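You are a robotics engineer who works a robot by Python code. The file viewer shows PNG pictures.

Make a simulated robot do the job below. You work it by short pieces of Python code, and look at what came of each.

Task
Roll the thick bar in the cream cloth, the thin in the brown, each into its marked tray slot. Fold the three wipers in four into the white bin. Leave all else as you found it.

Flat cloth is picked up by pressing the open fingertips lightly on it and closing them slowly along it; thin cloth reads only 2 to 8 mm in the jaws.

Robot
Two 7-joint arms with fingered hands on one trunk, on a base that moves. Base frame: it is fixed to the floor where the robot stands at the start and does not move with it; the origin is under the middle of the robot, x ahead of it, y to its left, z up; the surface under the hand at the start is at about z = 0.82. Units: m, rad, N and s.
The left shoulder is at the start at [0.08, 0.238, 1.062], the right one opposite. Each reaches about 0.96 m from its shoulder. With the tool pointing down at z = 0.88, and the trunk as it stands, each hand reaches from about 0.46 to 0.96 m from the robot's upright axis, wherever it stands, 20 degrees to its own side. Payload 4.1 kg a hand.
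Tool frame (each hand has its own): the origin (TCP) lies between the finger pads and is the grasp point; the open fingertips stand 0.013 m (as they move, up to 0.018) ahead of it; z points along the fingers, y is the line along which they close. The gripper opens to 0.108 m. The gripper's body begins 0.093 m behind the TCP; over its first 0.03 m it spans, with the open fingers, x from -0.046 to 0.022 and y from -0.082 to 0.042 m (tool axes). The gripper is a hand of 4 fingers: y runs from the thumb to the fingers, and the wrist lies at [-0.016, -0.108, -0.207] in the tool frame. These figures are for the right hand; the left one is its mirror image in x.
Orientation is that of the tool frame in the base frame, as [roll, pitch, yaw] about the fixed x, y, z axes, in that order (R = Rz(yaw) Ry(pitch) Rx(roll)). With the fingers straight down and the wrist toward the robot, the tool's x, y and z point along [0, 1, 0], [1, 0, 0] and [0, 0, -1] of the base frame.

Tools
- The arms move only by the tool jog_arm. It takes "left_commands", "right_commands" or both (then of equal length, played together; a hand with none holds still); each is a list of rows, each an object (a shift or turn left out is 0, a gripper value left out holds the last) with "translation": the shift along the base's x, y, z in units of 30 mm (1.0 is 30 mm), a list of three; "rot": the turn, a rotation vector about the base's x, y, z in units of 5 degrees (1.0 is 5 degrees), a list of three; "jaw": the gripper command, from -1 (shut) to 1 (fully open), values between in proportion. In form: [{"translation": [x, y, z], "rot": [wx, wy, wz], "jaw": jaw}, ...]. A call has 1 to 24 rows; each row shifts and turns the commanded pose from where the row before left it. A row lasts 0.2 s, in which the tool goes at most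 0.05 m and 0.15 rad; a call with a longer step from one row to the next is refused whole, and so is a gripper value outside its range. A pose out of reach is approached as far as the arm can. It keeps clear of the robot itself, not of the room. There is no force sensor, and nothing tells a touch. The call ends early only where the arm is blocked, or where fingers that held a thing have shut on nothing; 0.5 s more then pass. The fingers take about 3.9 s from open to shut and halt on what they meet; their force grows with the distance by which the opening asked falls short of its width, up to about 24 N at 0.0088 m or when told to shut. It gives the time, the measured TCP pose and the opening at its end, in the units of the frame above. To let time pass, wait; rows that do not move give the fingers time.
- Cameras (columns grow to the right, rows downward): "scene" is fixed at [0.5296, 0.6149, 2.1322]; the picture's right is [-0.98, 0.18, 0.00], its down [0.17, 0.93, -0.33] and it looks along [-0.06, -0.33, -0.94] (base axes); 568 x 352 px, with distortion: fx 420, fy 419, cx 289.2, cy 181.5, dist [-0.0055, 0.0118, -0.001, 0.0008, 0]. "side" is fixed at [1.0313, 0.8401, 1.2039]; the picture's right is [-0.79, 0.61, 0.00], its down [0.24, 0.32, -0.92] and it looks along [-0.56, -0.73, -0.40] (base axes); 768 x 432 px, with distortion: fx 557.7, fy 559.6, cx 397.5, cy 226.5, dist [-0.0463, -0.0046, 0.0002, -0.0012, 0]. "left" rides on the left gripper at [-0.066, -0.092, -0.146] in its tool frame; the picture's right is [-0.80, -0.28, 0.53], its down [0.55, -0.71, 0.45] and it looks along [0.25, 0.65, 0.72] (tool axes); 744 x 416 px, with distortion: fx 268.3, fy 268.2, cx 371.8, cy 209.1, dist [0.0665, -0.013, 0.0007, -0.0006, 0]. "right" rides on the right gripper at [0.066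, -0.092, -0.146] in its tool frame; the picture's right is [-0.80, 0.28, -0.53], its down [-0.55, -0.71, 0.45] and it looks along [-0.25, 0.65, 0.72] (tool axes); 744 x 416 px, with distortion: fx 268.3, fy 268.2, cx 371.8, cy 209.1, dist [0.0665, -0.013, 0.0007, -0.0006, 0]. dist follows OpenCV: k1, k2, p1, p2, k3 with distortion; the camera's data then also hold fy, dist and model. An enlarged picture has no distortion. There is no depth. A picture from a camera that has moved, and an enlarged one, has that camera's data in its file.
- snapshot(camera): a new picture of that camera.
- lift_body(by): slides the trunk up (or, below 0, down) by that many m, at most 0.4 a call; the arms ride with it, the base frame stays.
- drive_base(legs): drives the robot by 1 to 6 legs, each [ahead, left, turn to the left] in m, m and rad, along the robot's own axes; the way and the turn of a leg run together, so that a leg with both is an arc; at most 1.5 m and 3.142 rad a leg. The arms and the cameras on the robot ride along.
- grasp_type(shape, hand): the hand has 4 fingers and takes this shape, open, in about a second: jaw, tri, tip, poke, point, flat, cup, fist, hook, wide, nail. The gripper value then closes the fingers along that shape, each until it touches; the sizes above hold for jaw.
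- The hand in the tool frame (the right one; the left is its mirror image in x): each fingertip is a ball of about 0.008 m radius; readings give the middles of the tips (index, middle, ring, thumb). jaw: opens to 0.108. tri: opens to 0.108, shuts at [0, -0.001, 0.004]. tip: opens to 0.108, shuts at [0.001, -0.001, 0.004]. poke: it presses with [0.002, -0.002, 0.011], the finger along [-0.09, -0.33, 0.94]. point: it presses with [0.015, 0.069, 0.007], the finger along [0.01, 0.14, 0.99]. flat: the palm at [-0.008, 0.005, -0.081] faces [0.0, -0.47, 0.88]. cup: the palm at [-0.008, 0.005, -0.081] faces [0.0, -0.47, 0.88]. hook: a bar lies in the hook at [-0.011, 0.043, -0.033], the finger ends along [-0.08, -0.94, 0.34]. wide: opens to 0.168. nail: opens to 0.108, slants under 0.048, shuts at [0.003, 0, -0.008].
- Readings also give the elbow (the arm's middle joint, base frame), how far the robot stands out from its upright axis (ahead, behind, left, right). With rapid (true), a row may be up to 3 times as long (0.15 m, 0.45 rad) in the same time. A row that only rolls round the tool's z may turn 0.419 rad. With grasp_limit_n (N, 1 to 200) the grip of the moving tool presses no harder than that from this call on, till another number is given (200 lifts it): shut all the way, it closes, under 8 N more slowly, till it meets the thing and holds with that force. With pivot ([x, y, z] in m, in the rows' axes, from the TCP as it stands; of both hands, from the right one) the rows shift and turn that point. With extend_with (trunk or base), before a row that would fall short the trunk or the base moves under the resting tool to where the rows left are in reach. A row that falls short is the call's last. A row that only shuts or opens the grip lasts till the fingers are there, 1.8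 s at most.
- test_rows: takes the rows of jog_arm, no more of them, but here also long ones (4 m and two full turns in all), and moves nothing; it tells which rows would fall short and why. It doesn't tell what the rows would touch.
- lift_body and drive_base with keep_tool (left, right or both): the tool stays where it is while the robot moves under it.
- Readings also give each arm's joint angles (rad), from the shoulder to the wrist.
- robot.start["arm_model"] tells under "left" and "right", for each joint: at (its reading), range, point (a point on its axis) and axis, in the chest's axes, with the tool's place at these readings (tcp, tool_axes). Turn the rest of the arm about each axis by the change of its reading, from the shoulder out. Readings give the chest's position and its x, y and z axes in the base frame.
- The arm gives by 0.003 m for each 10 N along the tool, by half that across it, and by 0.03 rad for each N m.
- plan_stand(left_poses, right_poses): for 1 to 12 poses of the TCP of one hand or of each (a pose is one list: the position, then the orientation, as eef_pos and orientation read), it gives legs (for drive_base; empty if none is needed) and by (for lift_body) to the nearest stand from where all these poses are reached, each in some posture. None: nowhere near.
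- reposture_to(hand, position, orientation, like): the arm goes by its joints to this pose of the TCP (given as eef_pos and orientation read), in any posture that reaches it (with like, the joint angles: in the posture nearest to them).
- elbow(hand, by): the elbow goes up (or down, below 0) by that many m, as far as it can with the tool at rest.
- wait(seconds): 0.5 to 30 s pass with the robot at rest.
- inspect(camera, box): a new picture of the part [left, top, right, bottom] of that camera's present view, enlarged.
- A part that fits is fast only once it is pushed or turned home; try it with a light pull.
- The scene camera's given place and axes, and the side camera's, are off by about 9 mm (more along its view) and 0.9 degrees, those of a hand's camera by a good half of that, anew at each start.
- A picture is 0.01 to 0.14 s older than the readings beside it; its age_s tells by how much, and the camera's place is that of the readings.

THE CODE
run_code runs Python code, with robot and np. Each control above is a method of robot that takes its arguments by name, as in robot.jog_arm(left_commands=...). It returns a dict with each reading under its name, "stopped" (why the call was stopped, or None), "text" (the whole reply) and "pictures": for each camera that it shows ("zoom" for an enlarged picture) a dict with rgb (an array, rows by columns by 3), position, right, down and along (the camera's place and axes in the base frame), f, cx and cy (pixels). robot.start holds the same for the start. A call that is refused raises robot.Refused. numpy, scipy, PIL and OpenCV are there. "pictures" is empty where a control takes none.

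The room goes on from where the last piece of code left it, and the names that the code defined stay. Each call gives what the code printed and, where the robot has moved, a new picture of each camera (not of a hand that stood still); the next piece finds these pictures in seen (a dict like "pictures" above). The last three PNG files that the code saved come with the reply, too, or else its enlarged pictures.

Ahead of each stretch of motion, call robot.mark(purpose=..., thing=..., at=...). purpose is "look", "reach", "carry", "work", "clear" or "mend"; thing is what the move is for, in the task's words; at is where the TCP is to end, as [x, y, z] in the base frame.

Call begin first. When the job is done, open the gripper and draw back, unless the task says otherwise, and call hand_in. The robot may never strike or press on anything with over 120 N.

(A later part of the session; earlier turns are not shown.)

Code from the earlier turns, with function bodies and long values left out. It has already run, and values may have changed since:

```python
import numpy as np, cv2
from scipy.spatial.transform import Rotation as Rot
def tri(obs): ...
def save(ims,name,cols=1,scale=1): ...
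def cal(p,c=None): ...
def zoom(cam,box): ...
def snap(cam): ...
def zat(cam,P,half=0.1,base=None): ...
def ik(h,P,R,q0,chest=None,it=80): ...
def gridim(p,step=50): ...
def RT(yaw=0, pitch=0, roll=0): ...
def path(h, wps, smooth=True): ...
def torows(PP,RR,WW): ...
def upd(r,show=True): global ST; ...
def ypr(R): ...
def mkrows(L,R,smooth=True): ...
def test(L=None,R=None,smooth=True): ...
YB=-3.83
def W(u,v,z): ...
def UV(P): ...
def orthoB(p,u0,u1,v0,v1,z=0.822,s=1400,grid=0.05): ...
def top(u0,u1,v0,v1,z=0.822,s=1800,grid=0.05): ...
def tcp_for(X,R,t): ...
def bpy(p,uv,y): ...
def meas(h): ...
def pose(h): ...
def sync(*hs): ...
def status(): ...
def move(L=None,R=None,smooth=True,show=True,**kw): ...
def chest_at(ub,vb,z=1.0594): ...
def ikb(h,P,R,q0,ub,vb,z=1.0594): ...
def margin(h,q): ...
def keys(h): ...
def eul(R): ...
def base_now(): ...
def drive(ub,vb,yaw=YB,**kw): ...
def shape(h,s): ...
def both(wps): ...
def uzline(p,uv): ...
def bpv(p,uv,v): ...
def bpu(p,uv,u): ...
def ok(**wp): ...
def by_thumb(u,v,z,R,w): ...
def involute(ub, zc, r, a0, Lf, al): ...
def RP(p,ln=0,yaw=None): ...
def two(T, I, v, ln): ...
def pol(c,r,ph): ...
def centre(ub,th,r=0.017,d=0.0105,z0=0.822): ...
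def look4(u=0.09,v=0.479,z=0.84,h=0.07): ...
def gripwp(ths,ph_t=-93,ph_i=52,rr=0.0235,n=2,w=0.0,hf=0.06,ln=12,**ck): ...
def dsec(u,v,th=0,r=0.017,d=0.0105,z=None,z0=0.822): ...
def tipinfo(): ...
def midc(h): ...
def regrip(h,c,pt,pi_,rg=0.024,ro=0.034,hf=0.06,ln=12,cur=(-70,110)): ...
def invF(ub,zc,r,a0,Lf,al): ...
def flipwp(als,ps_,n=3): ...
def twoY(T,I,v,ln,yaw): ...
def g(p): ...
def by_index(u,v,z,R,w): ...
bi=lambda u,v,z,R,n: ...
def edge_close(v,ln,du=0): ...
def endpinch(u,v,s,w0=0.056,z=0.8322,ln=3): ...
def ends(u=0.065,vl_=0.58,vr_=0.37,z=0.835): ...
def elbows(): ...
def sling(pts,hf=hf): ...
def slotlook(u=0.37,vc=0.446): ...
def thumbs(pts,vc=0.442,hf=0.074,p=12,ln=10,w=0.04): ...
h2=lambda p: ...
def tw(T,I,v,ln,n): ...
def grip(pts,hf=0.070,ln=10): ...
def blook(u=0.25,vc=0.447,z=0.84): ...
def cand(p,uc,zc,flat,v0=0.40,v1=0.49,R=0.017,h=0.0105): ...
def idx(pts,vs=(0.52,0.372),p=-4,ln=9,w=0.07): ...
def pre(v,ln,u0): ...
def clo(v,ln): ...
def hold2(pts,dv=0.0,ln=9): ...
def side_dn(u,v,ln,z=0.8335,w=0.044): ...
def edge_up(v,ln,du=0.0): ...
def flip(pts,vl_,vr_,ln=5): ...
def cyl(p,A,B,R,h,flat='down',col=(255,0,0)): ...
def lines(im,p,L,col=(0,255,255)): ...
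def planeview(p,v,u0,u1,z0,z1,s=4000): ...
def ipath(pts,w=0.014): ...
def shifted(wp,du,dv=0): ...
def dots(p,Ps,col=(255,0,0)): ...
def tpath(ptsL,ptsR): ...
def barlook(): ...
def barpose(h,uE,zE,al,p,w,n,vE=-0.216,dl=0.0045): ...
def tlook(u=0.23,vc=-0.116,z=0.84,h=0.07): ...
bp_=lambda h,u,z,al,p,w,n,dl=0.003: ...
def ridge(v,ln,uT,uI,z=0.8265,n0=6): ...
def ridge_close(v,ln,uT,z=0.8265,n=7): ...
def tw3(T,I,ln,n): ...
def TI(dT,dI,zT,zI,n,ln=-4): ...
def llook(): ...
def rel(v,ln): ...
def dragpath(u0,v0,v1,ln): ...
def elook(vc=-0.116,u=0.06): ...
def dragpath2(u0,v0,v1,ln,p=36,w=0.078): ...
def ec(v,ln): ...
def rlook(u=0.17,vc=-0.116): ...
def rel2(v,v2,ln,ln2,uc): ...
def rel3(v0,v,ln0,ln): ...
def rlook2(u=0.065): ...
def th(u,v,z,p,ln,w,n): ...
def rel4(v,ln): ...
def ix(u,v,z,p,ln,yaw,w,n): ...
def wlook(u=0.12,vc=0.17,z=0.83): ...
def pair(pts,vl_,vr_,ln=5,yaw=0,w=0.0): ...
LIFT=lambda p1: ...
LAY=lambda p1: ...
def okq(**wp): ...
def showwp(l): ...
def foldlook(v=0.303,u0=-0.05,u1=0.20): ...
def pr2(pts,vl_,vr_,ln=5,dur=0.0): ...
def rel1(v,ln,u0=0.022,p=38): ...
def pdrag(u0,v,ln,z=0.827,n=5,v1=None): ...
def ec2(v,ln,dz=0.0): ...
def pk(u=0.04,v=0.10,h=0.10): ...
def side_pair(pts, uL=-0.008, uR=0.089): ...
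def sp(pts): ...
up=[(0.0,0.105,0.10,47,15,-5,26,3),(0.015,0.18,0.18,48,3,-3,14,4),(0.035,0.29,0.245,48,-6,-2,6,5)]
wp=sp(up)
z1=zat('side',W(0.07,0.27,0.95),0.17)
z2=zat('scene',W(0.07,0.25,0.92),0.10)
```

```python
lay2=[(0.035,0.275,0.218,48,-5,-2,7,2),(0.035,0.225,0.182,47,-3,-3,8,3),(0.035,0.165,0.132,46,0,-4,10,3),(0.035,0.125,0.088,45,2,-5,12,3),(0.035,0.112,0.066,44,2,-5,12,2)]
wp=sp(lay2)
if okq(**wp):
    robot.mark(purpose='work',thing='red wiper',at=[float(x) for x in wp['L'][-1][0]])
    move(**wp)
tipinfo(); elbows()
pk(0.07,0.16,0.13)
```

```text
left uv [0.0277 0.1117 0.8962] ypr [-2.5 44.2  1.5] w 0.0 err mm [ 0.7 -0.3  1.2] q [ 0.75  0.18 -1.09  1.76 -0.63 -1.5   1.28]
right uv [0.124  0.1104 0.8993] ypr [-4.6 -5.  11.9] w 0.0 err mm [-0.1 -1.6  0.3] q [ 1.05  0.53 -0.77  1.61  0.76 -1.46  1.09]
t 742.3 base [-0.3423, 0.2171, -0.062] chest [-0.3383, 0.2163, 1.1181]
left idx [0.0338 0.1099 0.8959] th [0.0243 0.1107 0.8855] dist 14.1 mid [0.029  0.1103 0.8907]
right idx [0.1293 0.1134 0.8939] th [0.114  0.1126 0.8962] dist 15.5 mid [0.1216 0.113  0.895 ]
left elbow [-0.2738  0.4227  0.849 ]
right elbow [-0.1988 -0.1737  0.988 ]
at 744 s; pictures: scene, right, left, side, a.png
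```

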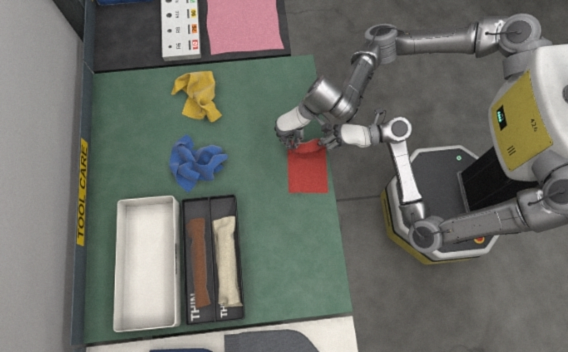

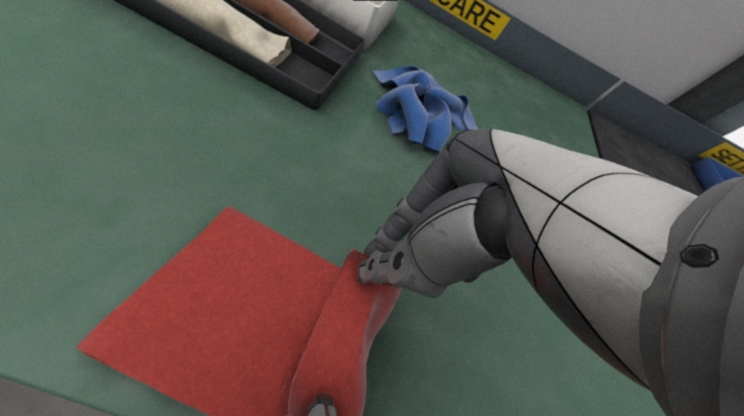

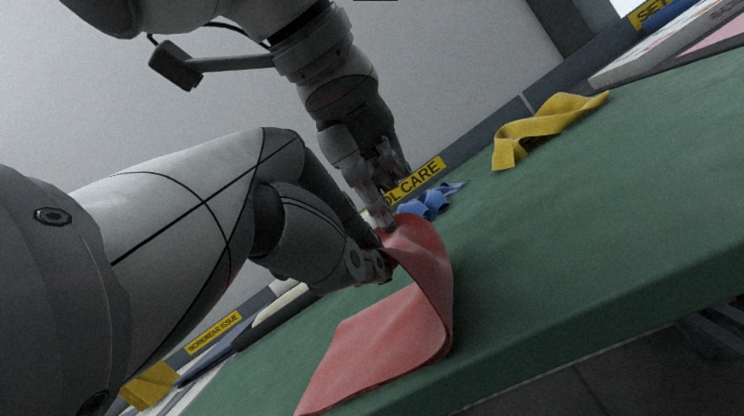

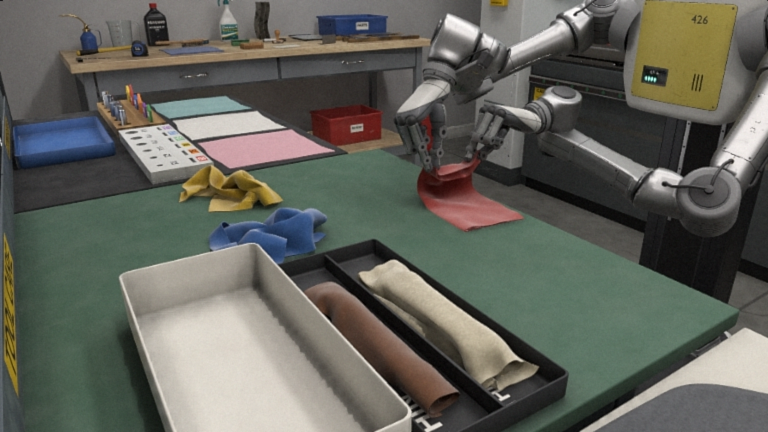

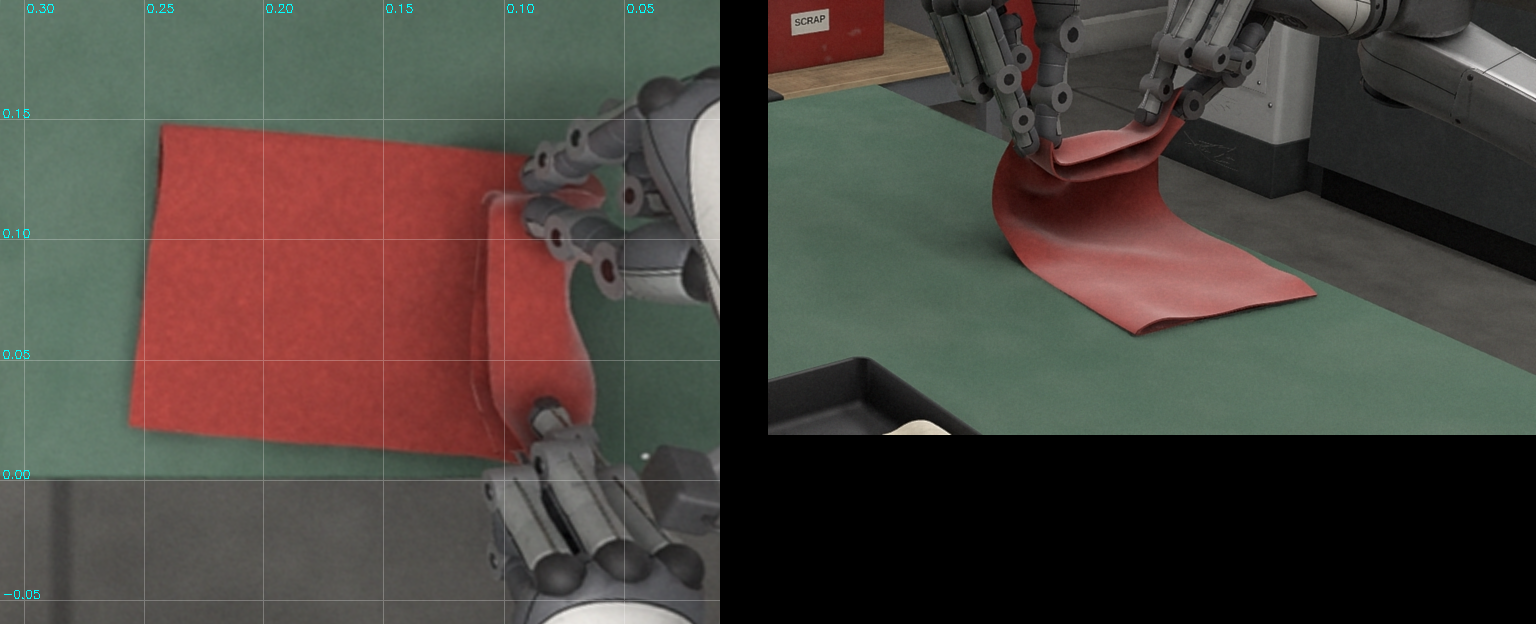

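```python
Lw=[(W(0.031,0.152,0.897),RP(43,0),0.0,2),(W(0.036,0.198,0.878),RP(41,-3),0.0,3),(W(0.040,0.236,0.851),RP(38,-5),0.0,3)]
Rw=[(W(0.127,0.148,0.900),RP(-6,10),0.0,2),(W(0.131,0.190,0.880),RP(-8,8),0.0,3),(W(0.135,0.225,0.849),RP(-10,7),0.0,3)]
wp=dict(L=Lw,R=Rw)
if okq(**wp):
    robot.mark(purpose='work',thing='red wiper',at=[float(x) for x in wp['L'][-1][0]])
    move(**wp)
tipinfo(); elbows()
pk(0.07,0.19,0.10)
```

```text
left uv [0.0403 0.2364 0.8517] ypr [-7.1 38.2 -4. ] w 0.0 err mm [0.3 0.4 0.7] q [ 0.58  0.5  -0.96  1.96 -0.45 -1.24  1.32]
right uv [0.1347 0.2236 0.8491] ypr [-5.3 -9.9  6.8] w 0.0 err mm [-0.4 -1.4  0.1] q [ 1.18  0.26 -0.91  1.26  0.72 -1.44  1.1 ]
t 746.0 base [-0.3423, 0.2171, -0.062] chest [-0.3383, 0.2175, 1.1187]
left idx [0.0461 0.234  0.8509] th [0.0357 0.2348 0.8415] dist 14.0 mid [0.0409 0.2344 0.8462]
right idx [0.1395 0.2261 0.843 ] th [0.1244 0.2256 0.8467] dist 15.6 mid [0.132  0.2258 0.8448]
left elbow [-0.3216  0.5528  0.842 ]
right elbow [-0.1757 -0.0559  0.999 ]
at 748 s; pictures: scene, right, left, side, a.png
```

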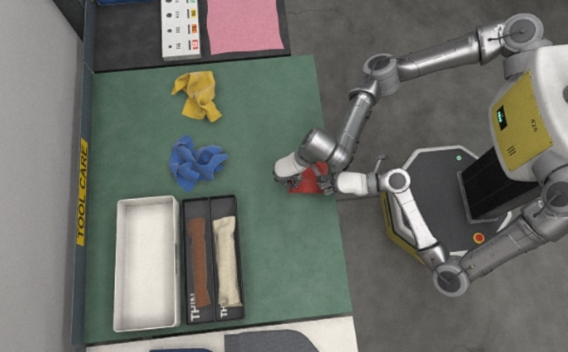

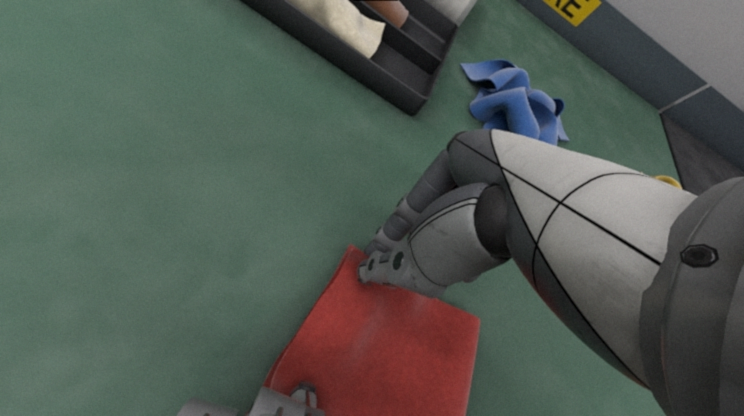

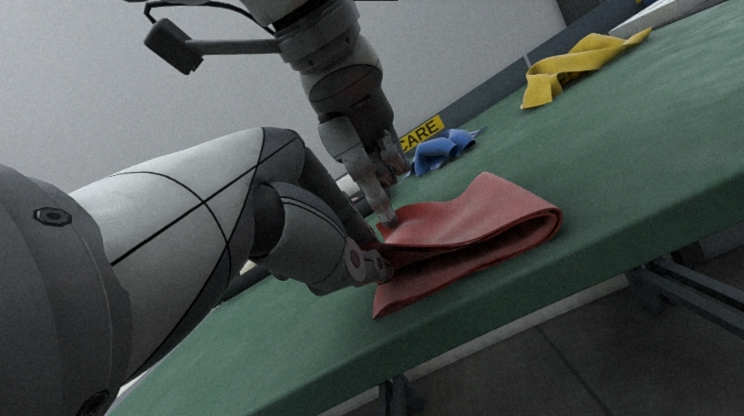

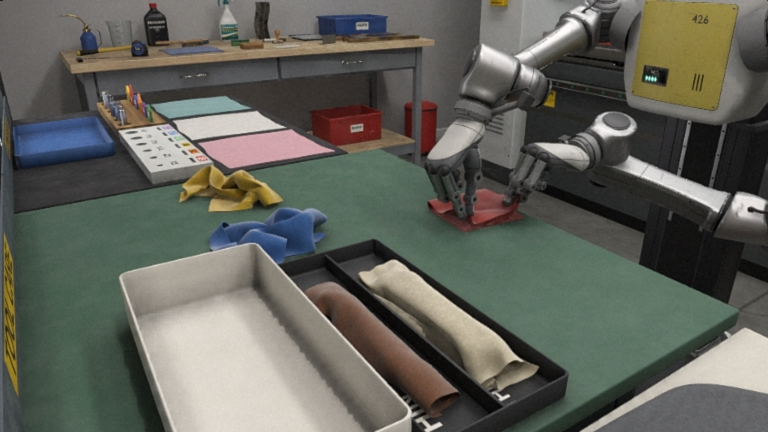

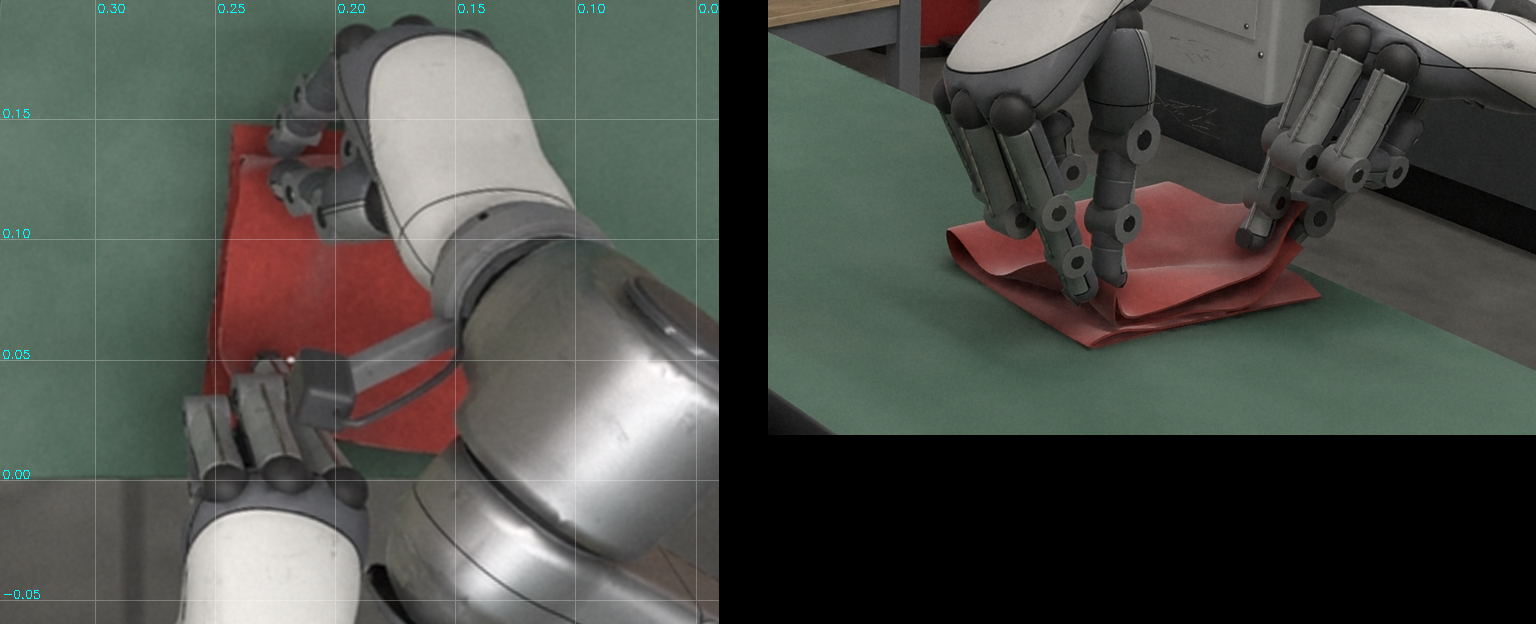

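```python
Lw=[th(0.033,0.2345,0.8415,38,-5,0.010,4),th(0.004,0.2345,0.8415,38,-6,0.032,4),th(-0.018,0.225,0.836,38,-6,0.052,4),ix(0.038,0.19,0.858,38,-6,0,0.076,5)]
Rw=[(W(0.137,0.225,0.850),RP(-10,7),0.016,5),(W(0.139,0.222,0.89),RP(-8,7),0.03,3),(W(0.10,0.10,0.95),RP(2,7),0.05,5),(W(0.04,-0.05,0.98),RP(12,6),0.07,5)]
wp=dict(L=Lw,R=Rw)
if okq(**wp):
    robot.mark(purpose='clear',thing='red wiper',at=[float(x) for x in wp['R'][-1][0]])
    move(**wp)
tipinfo(); elbows()
pk(0.07,0.19,0.10)
```

```text
left uv [-0.0011  0.1896  0.8328] ypr [-7.5 38.1 -4.5] w 0.0759 err mm [-0.3 -0.8  0.6] q [ 0.55  0.41 -1.05  1.96 -0.55 -1.32  1.35]
right uv [ 0.0396 -0.0513  0.9804] ypr [-2.5 12.2  5.7] w 0.0724 err mm [-0.5 -1.2  0.4] q [ 0.8   0.94 -0.58  2.18  0.65 -1.5   1.08]
t 757.5 base [-0.3423, 0.2171, -0.062] chest [-0.3392, 0.2162, 1.1182]
left idx [0.0372 0.1886 0.8577] th [-0.0345  0.194   0.8014] dist 91.3 mid [0.0013 0.1913 0.8296]
right idx [ 0.081  -0.0507  0.9851] th [-0.0013 -0.0558  0.9678] dist 84.3 mid [ 0.0399 -0.0532  0.9764]
left elbow [-0.3326  0.5219  0.821 ]
right elbow [-0.2939 -0.3254  0.995 ]
at 758 s; pictures: scene, right, left, side, a.png
```

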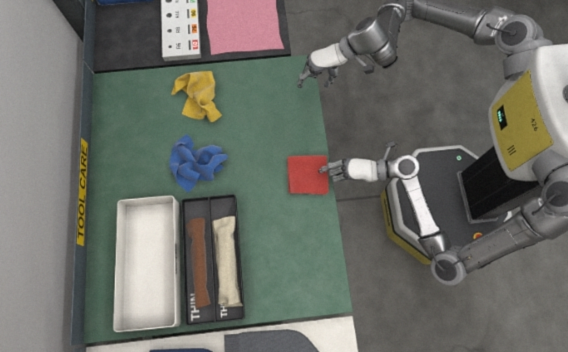

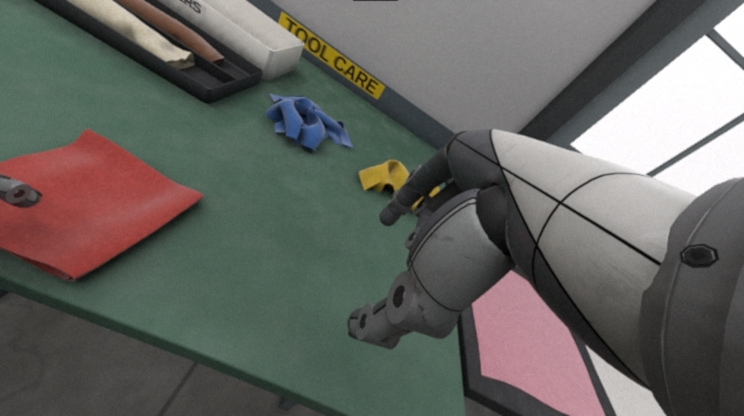

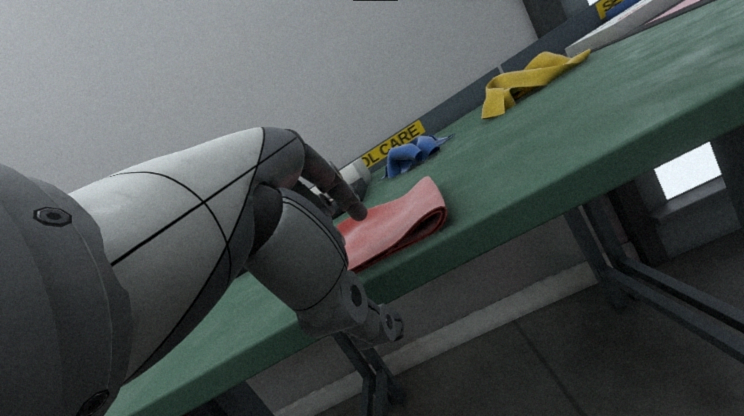

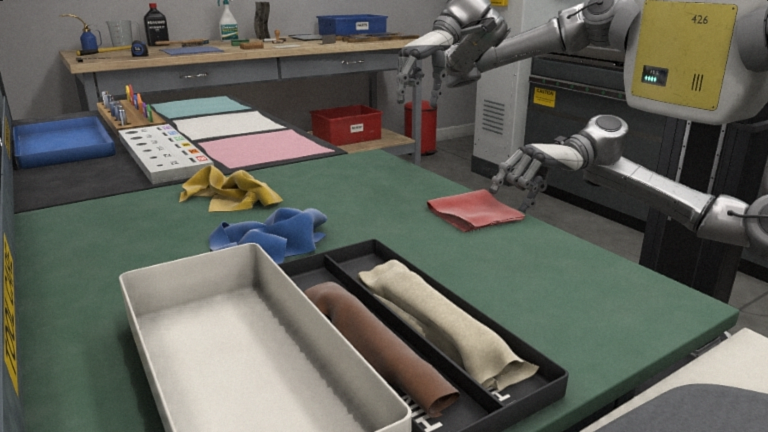

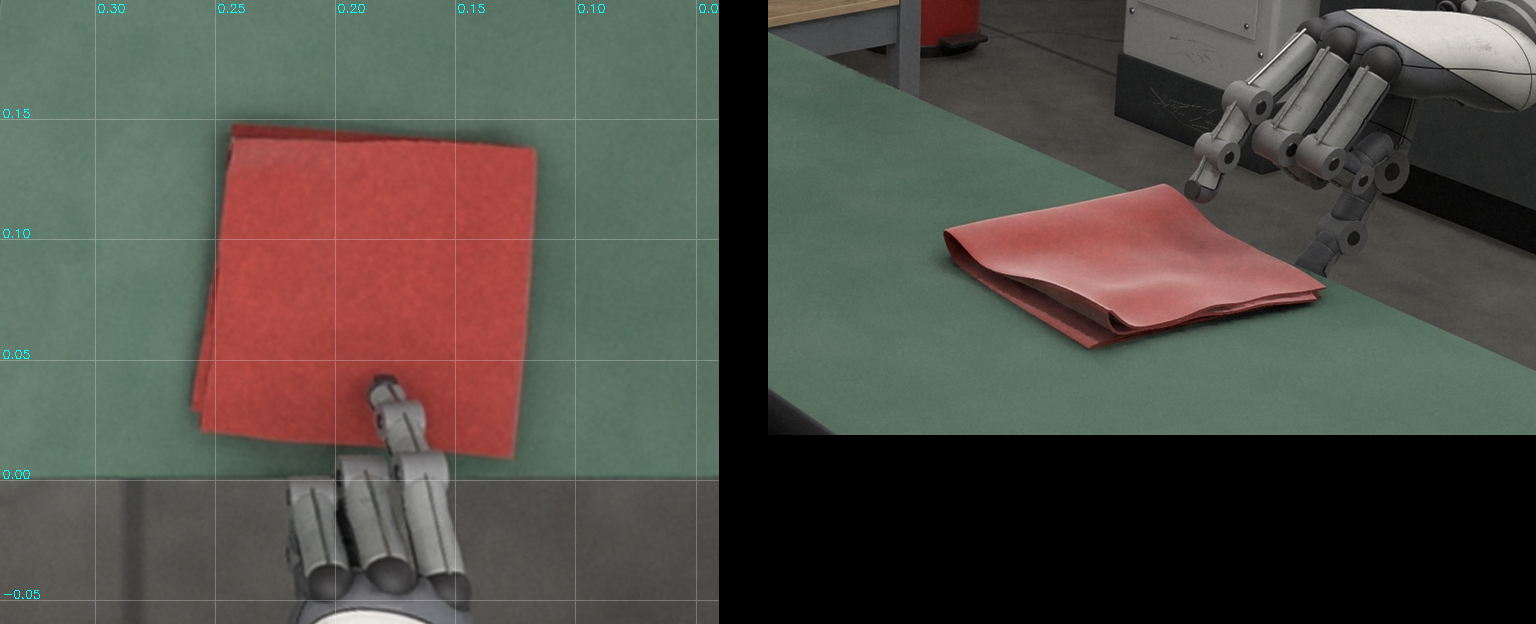

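```python
vp=0.188
Lw=pdrag(0.042,vp,-6,0.832,6)
wp=dict(L=Lw)
if okq(L=Lw+ec2(vp,-6,0.005)):
    robot.mark(purpose='reach',thing='red wiper',at=[float(x) for x in W(-0.008,vp,0.834)])
    move(**wp)
tipinfo()
pk(0.04,0.19,0.10)
```

```text
left uv [-0.0408  0.1891  0.8051] ypr [-7.6 40.3 -4.5] w 0.0777 err mm [-0.1  0.7 -0.1] q [ 0.45  0.41 -1.12  1.98 -0.7  -1.3   1.4 ]
right uv [ 0.0396 -0.0511  0.9805] ypr [-2.5 12.2  5.6] w 0.0724 err mm [-0.5 -1.   0.5] q [ 0.8   0.94 -0.58  2.18  0.65 -1.5   1.08]
t 760.9 base [-0.3423, 0.2171, -0.062] chest [-0.3395, 0.2163, 1.118]
left idx [-0.0022  0.1885  0.8326] th [-0.0731  0.1934  0.7725] dist 93.1 mid [-0.0376  0.191   0.8026]
right idx [ 0.081  -0.0505  0.9852] th [-0.0013 -0.0556  0.9679] dist 84.3 mid [ 0.0399 -0.053   0.9766]
at 761 s; pictures: scene, left, side, a.png
```

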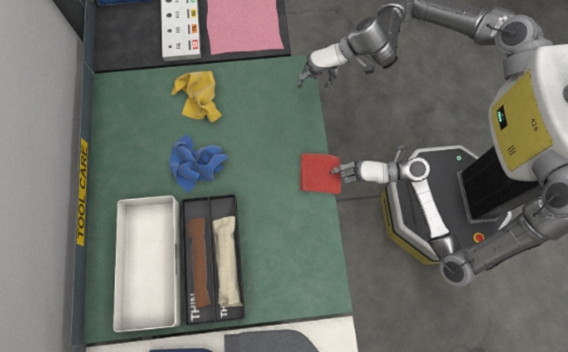

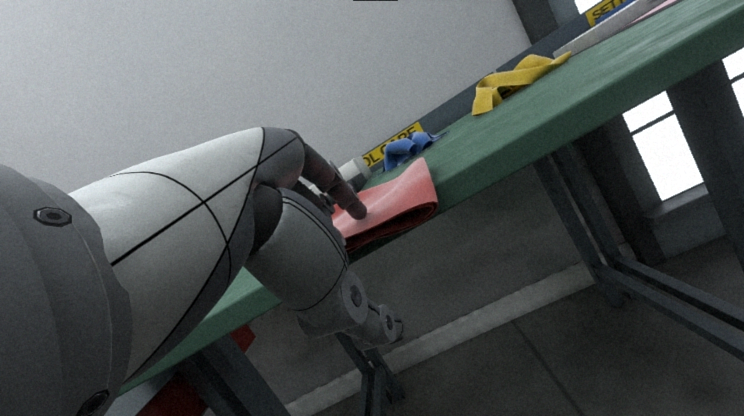

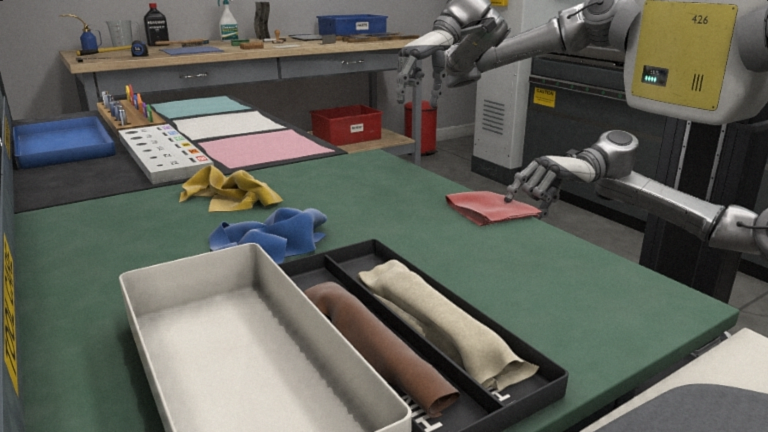

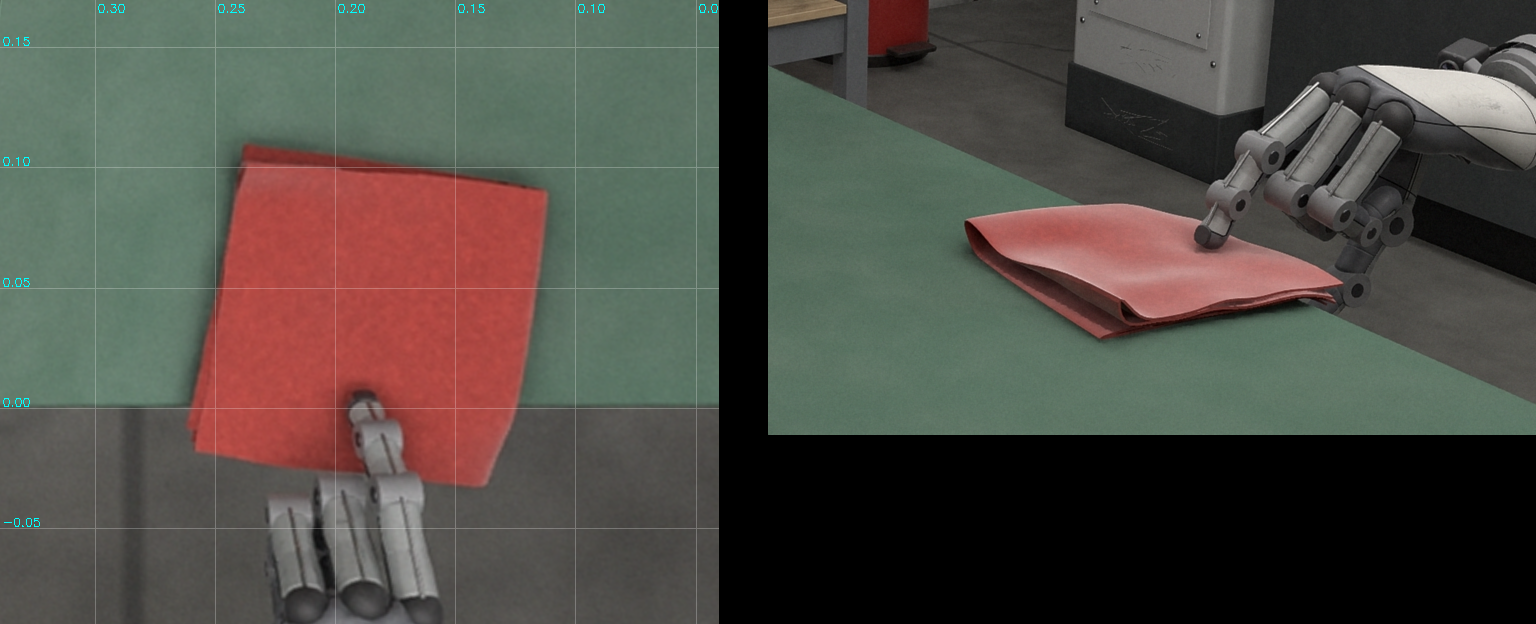

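```python
wp=dict(L=ec2(vp,-6,0.004))
move(**wp)
tipinfo()
z1=zat('side',W(0.02,0.2,0.84),0.08)
z2=zoom('left',[300,150,520,330])
save([z1,z2],'a.png',2)
```

```text
left uv [-0.0082  0.1882  0.8332] ypr [-8.7 55.4 -3.6] w 0.0328 err mm [-0.2  0.2  0.2] q [ 0.47  0.43 -1.11  1.83 -0.99 -1.17  1.6 ]
right uv [ 0.0398 -0.0509  0.9806] ypr [-2.5 12.2  5.6] w 0.0724 err mm [-0.3 -0.8  0.6] q [ 0.8   0.94 -0.58  2.18  0.65 -1.5   1.08]
t 765.3 base [-0.3423, 0.2171, -0.062] chest [-0.3393, 0.2162, 1.1185]
left idx [0.0136 0.188  0.8583] th [-0.0131  0.1884  0.8208] dist 46.0 mid [2.000e-04 1.882e-01 8.396e-01]
right idx [ 0.0812 -0.0503  0.9853] th [-0.0012 -0.0554  0.968 ] dist 84.4 mid [ 0.04   -0.0528  0.9766]
at 767 s; pictures: scene, left, side, a.png
```

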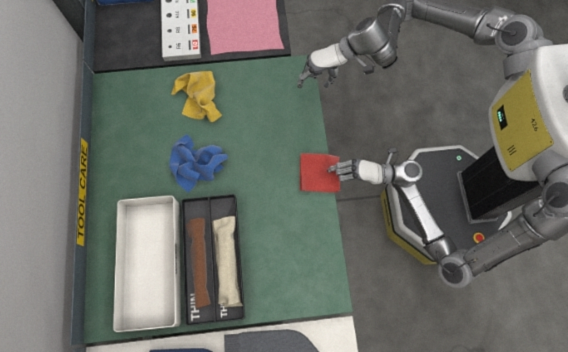

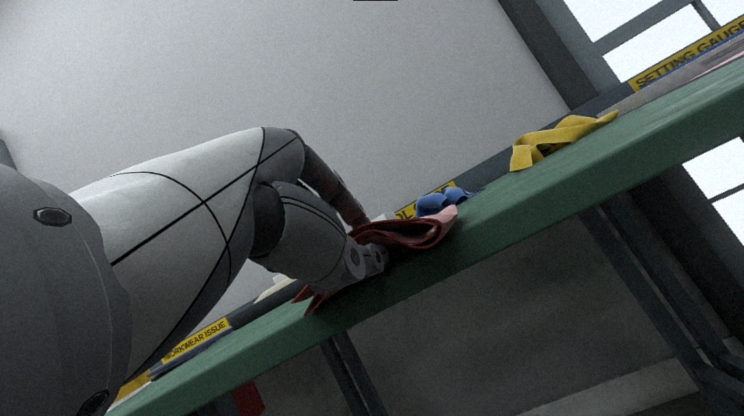

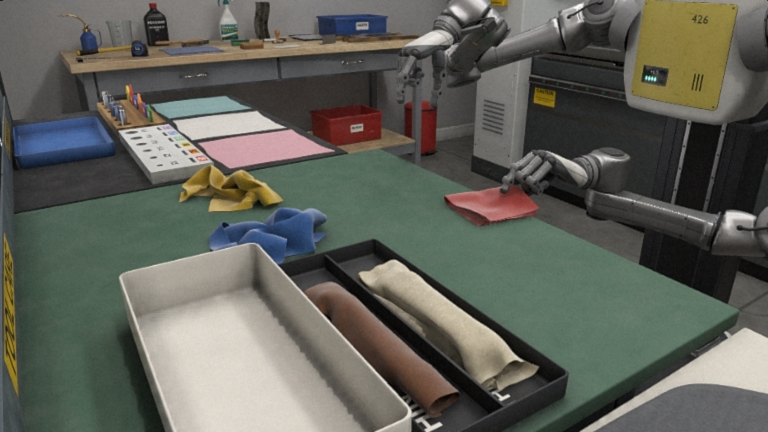

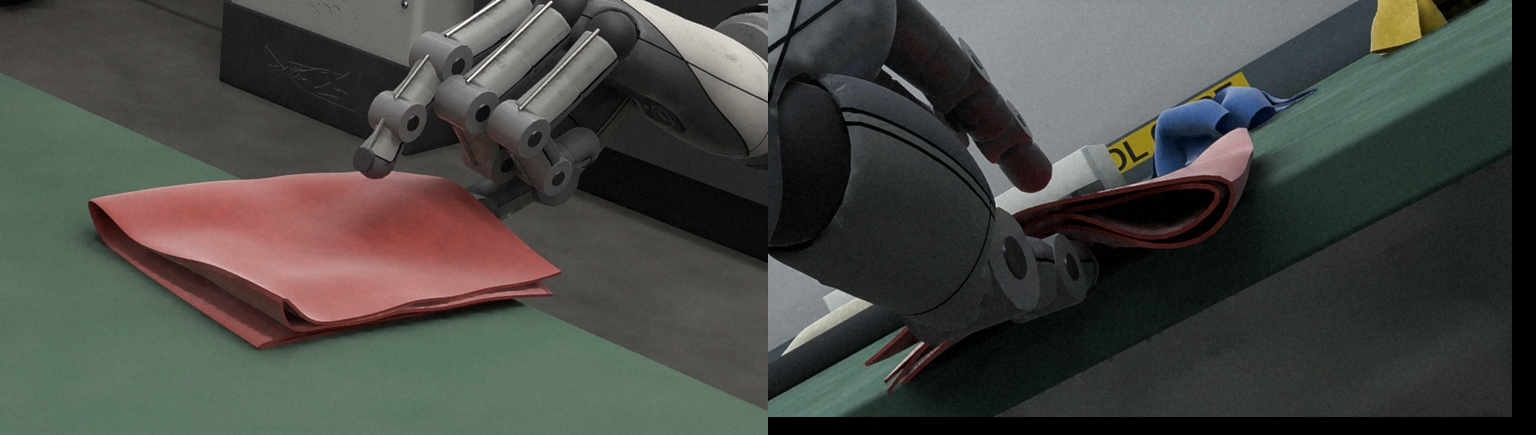

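```python
move(L=[(None,None,0.030,1),(None,None,0.0,7)])
tipinfo()
z1=zat('side',W(0.02,0.2,0.84),0.08)
z2=zoom('left',[300,150,520,330])
save([z1,z2],'a.png',2)
```

```text
left uv [-0.0083  0.1882  0.8333] ypr [-8.7 55.4 -3.6] w 0.0079 err mm [-0.3  0.2  0.3] q [ 0.47  0.43 -1.11  1.83 -0.99 -1.17  1.6 ]
right uv [ 0.0398 -0.0509  0.9806] ypr [-2.5 12.2  5.6] w 0.0724 err mm [-0.3 -0.8  0.6] q [ 0.8   0.94 -0.58  2.18  0.65 -1.5   1.08]
t 772.5 base [-0.3423, 0.2171, -0.062] chest [-0.3394, 0.2162, 1.1185]
left idx [-5.000e-04  1.860e-01  8.395e-01] th [-0.0115  0.1865  0.8244] dist 18.7 mid [-0.006   0.1862  0.832 ]
right idx [ 0.0812 -0.0503  0.9853] th [-0.0012 -0.0554  0.968 ] dist 84.4 mid [ 0.04   -0.0528  0.9766]
at 772 s; pictures: scene, left, side, a.png
```

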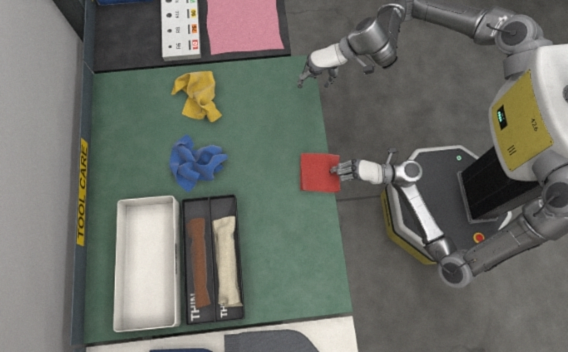

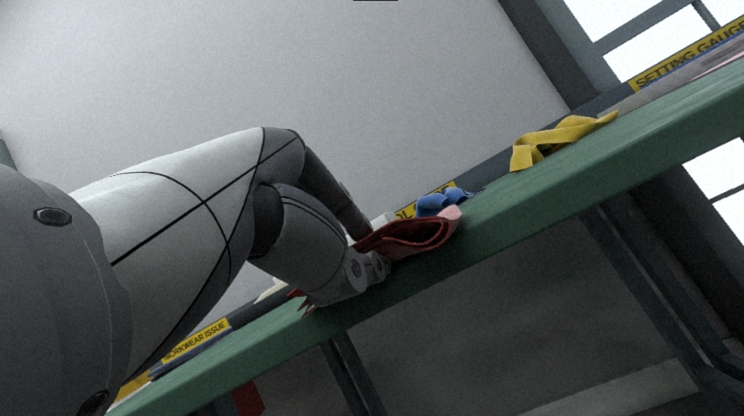

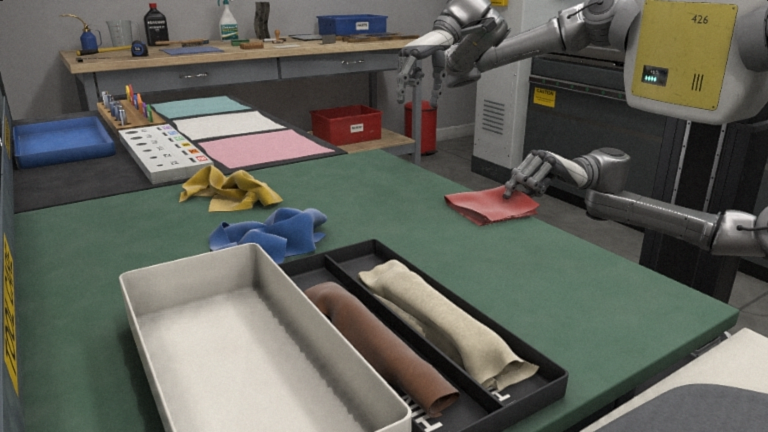

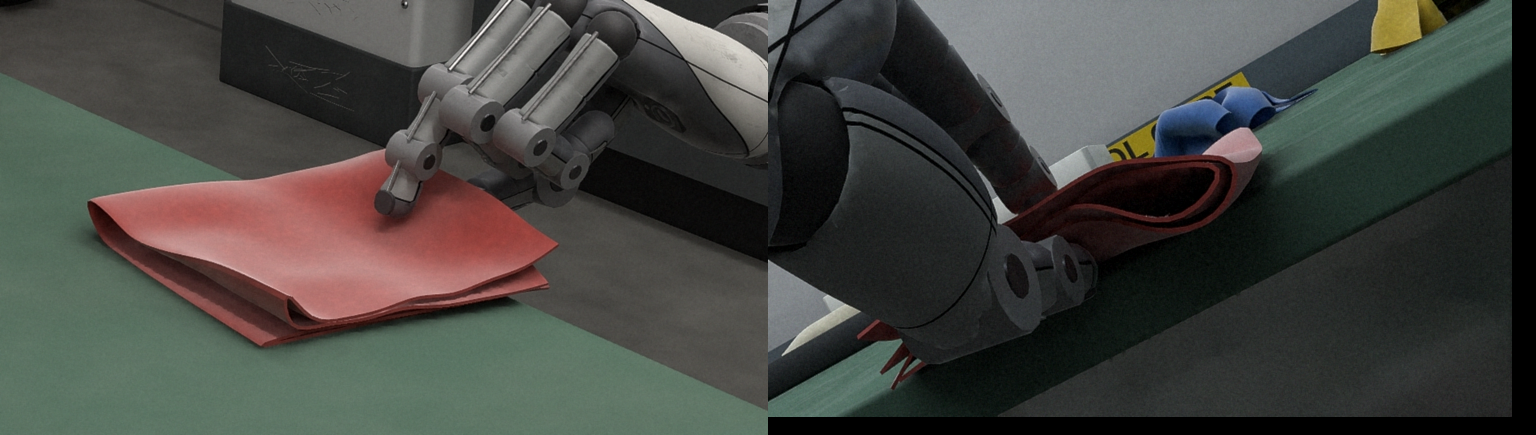

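```python
Lw=[(W(-0.004,vp,0.875),RP(52,-6),0.0,3),(W(0.03,0.225,0.96),RP(42,-6),0.0,4),(W(0.11,0.33,1.035),RP(28,-6),0.0,5)]
wp=dict(L=Lw)
if okq(**wp):
    robot.mark(purpose='carry',thing='red wiper',at=[float(x) for x in W(0.555,0.30,0.865)])
    move(**wp)
tipinfo(); elbows()
z1=zat('side',W(0.13,0.33,0.98),0.11)
z2=zat('scene',W(0.13,0.33,0.98),0.11)
save([z1,z2],'a.png',2)
```

```text
left uv [0.1103 0.3301 1.0348] ypr [-6.6 28.5 -5.4] w 0.0026 err mm [ 0.3  0.1 -0.2] q [ 0.88  0.66 -0.58  2.01  0.28 -1.44  1.  ]
right uv [ 0.0398 -0.0505  0.9807] ypr [-2.5 12.2  5.6] w 0.0724 err mm [-0.3 -0.4  0.7] q [ 0.81  0.95 -0.58  2.18  0.66 -1.49  1.09]
t 776.1 base [-0.3423, 0.2171, -0.062] chest [-0.3386, 0.2167, 1.1183]
left idx [0.1181 0.3278 1.0345] th [0.102  0.3282 1.0282] dist 17.3 mid [0.11   0.328  1.0314]
right idx [ 0.0812 -0.0499  0.9854] th [-0.0012 -0.055   0.9681] dist 84.4 mid [ 0.04   -0.0524  0.9768]
left elbow [-0.242   0.5902  0.96  ]
right elbow [-0.2948 -0.3274  0.998 ]
at 776 s; pictures: scene, left, side, a.png
```

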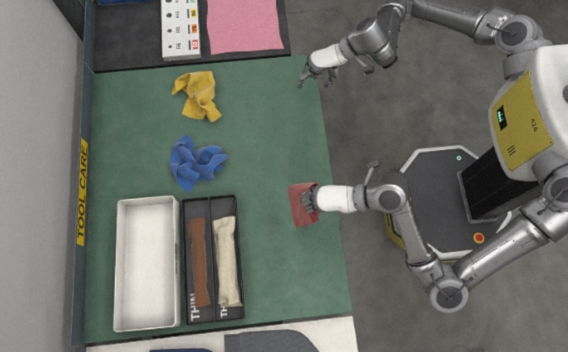

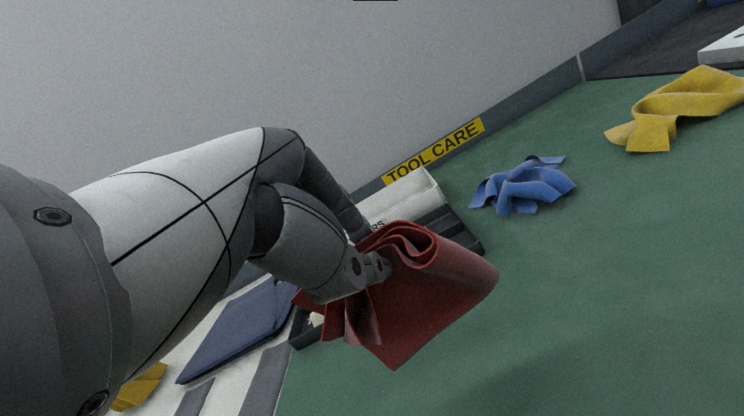

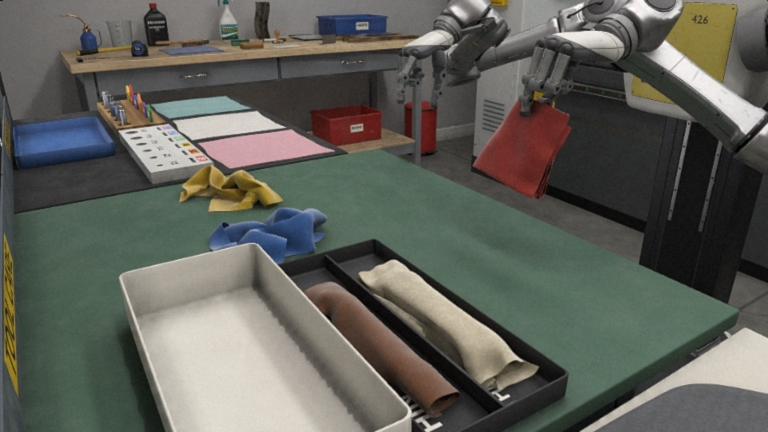

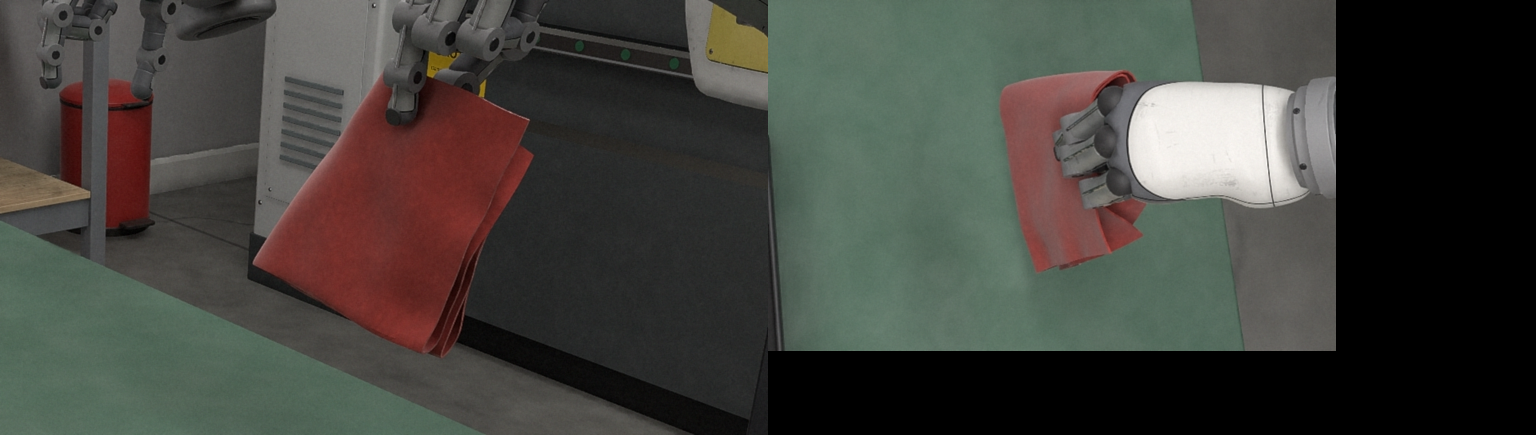

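```python
for a_,b_ in [((253,262),(232,92)),((425,352),(269,271)),((530,120),(375,235))]:
    P,e=tri([(cal(z1),a_),(cal(z2),b_)]); print(np.round(UV(P),3),np.round(e,4))
a=top(0.44,0.72,0.18,0.66,0.889,2000,0.05)
b=top(0.44,0.72,0.18,0.66,0.824,2000,0.05)
save([a,b],'a.png',1)
def eul(R): return [float(x) for x in Rot.from_matrix(R).as_euler('xyz')]
ps=[[float(x) for x in W(0.57,0.30,0.99)]+eul(RP(28,-6)),[float(x) for x in W(0.555,0.30,0.86)]+eul(RP(12,-6))]
print(robot.plan_stand(left_poses=ps)['text'])
```

```text
[0.154 0.261 0.943] [0.0001 0.0001]
[0.142 0.38  0.926] [0.001 0.001]
[0.086 0.385 1.036] [0.0027 0.0027]
legs: [[0.375, 0.0, 0.0]]
by: 0.0
at 776 s; pictures: scene, side, a.png
```

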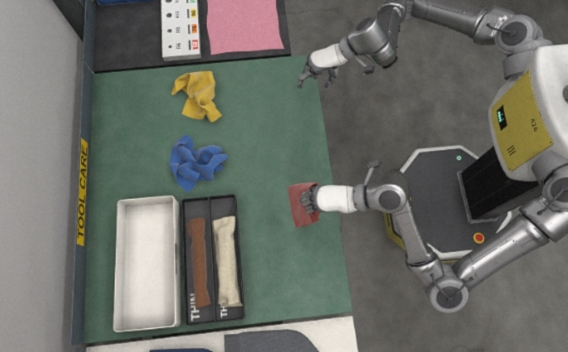

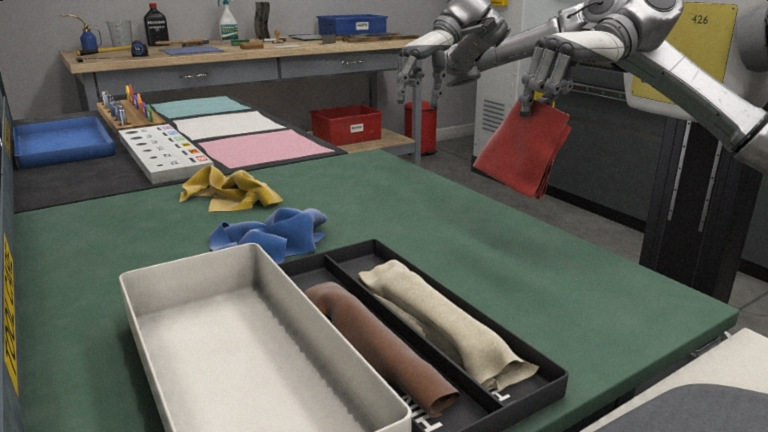

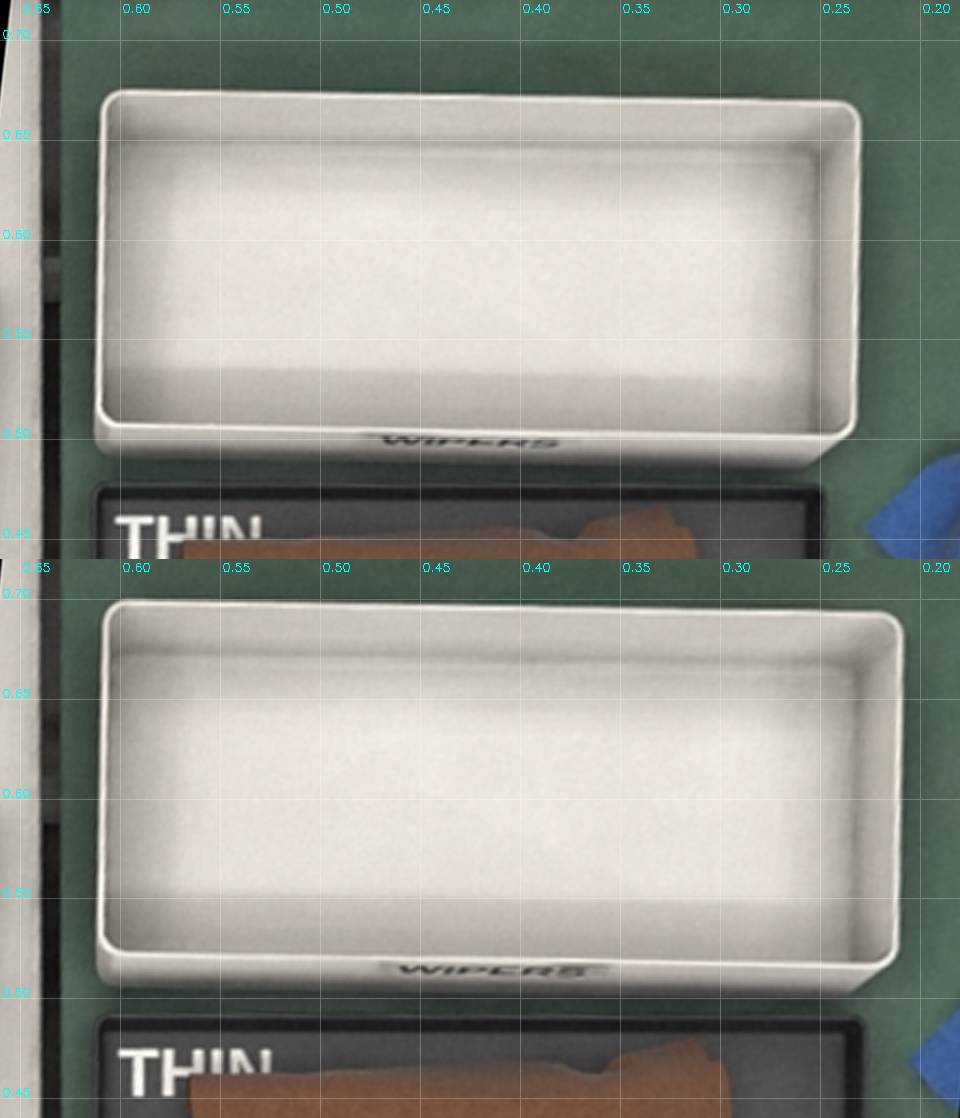

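```python
def binpath(v,ln=2,yaw=0):
    return [(W(0.572,v,1.005),RP(28,ln,YB+yaw),0.0,5),(W(0.572,v,0.925),RP(26,ln,YB+yaw),0.0,4),(W(0.560,v,0.892),RP(20,ln,YB+yaw),0.0,2),(W(0.552,v,0.865),RP(12,ln,YB+yaw),0.0,3)]
for ub,vb in [(-0.32,0.12),(-0.29,0.12),(-0.29,0.06),(-0.27,0.10)]:
    w_=shifted(dict(L=binpath(0.302)),-(ub+0.6254),-(vb-0.1758))
    print(ub,vb,np.round(UV(w_['L'][0][0]),3)); ok(**w_)
```

```text
-0.32 0.12 [0.267 0.358 1.005]
every row is in reach
left fingertips at the last pose, as now bent (base frame): [[0.547, 0.338, 0.863], [0.524, 0.348, 0.928], [0.522, 0.366, 0.935], [0.531, 0.34, 0.86]]
-0.29 0.12 [0.237 0.358 1.005]
every row is in reach
left fingertips at the last pose, as now bent (base frame): [[0.518, 0.34, 0.863], [0.494, 0.35, 0.928], [0.492, 0.368, 0.935], [0.501, 0.342, 0.86]]
-0.29 0.06 [0.237 0.418 1.005]
every row is in reach
left fingertips at the last pose, as now bent (base frame): [[0.522, 0.4, 0.863], [0.498, 0.41, 0.928], [0.496, 0.428, 0.935], [0.505, 0.402, 0.86]]
-0.27 0.1 [0.217 0.378 1.005]
every row is in reach
left fingertips at the last pose, as now bent (base frame): [[0.499, 0.361, 0.863], [0.475, 0.372, 0.928], [0.473, 0.39, 0.935], [0.482, 0.364, 0.86]]
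at 776 s; pictures: scene, side
```

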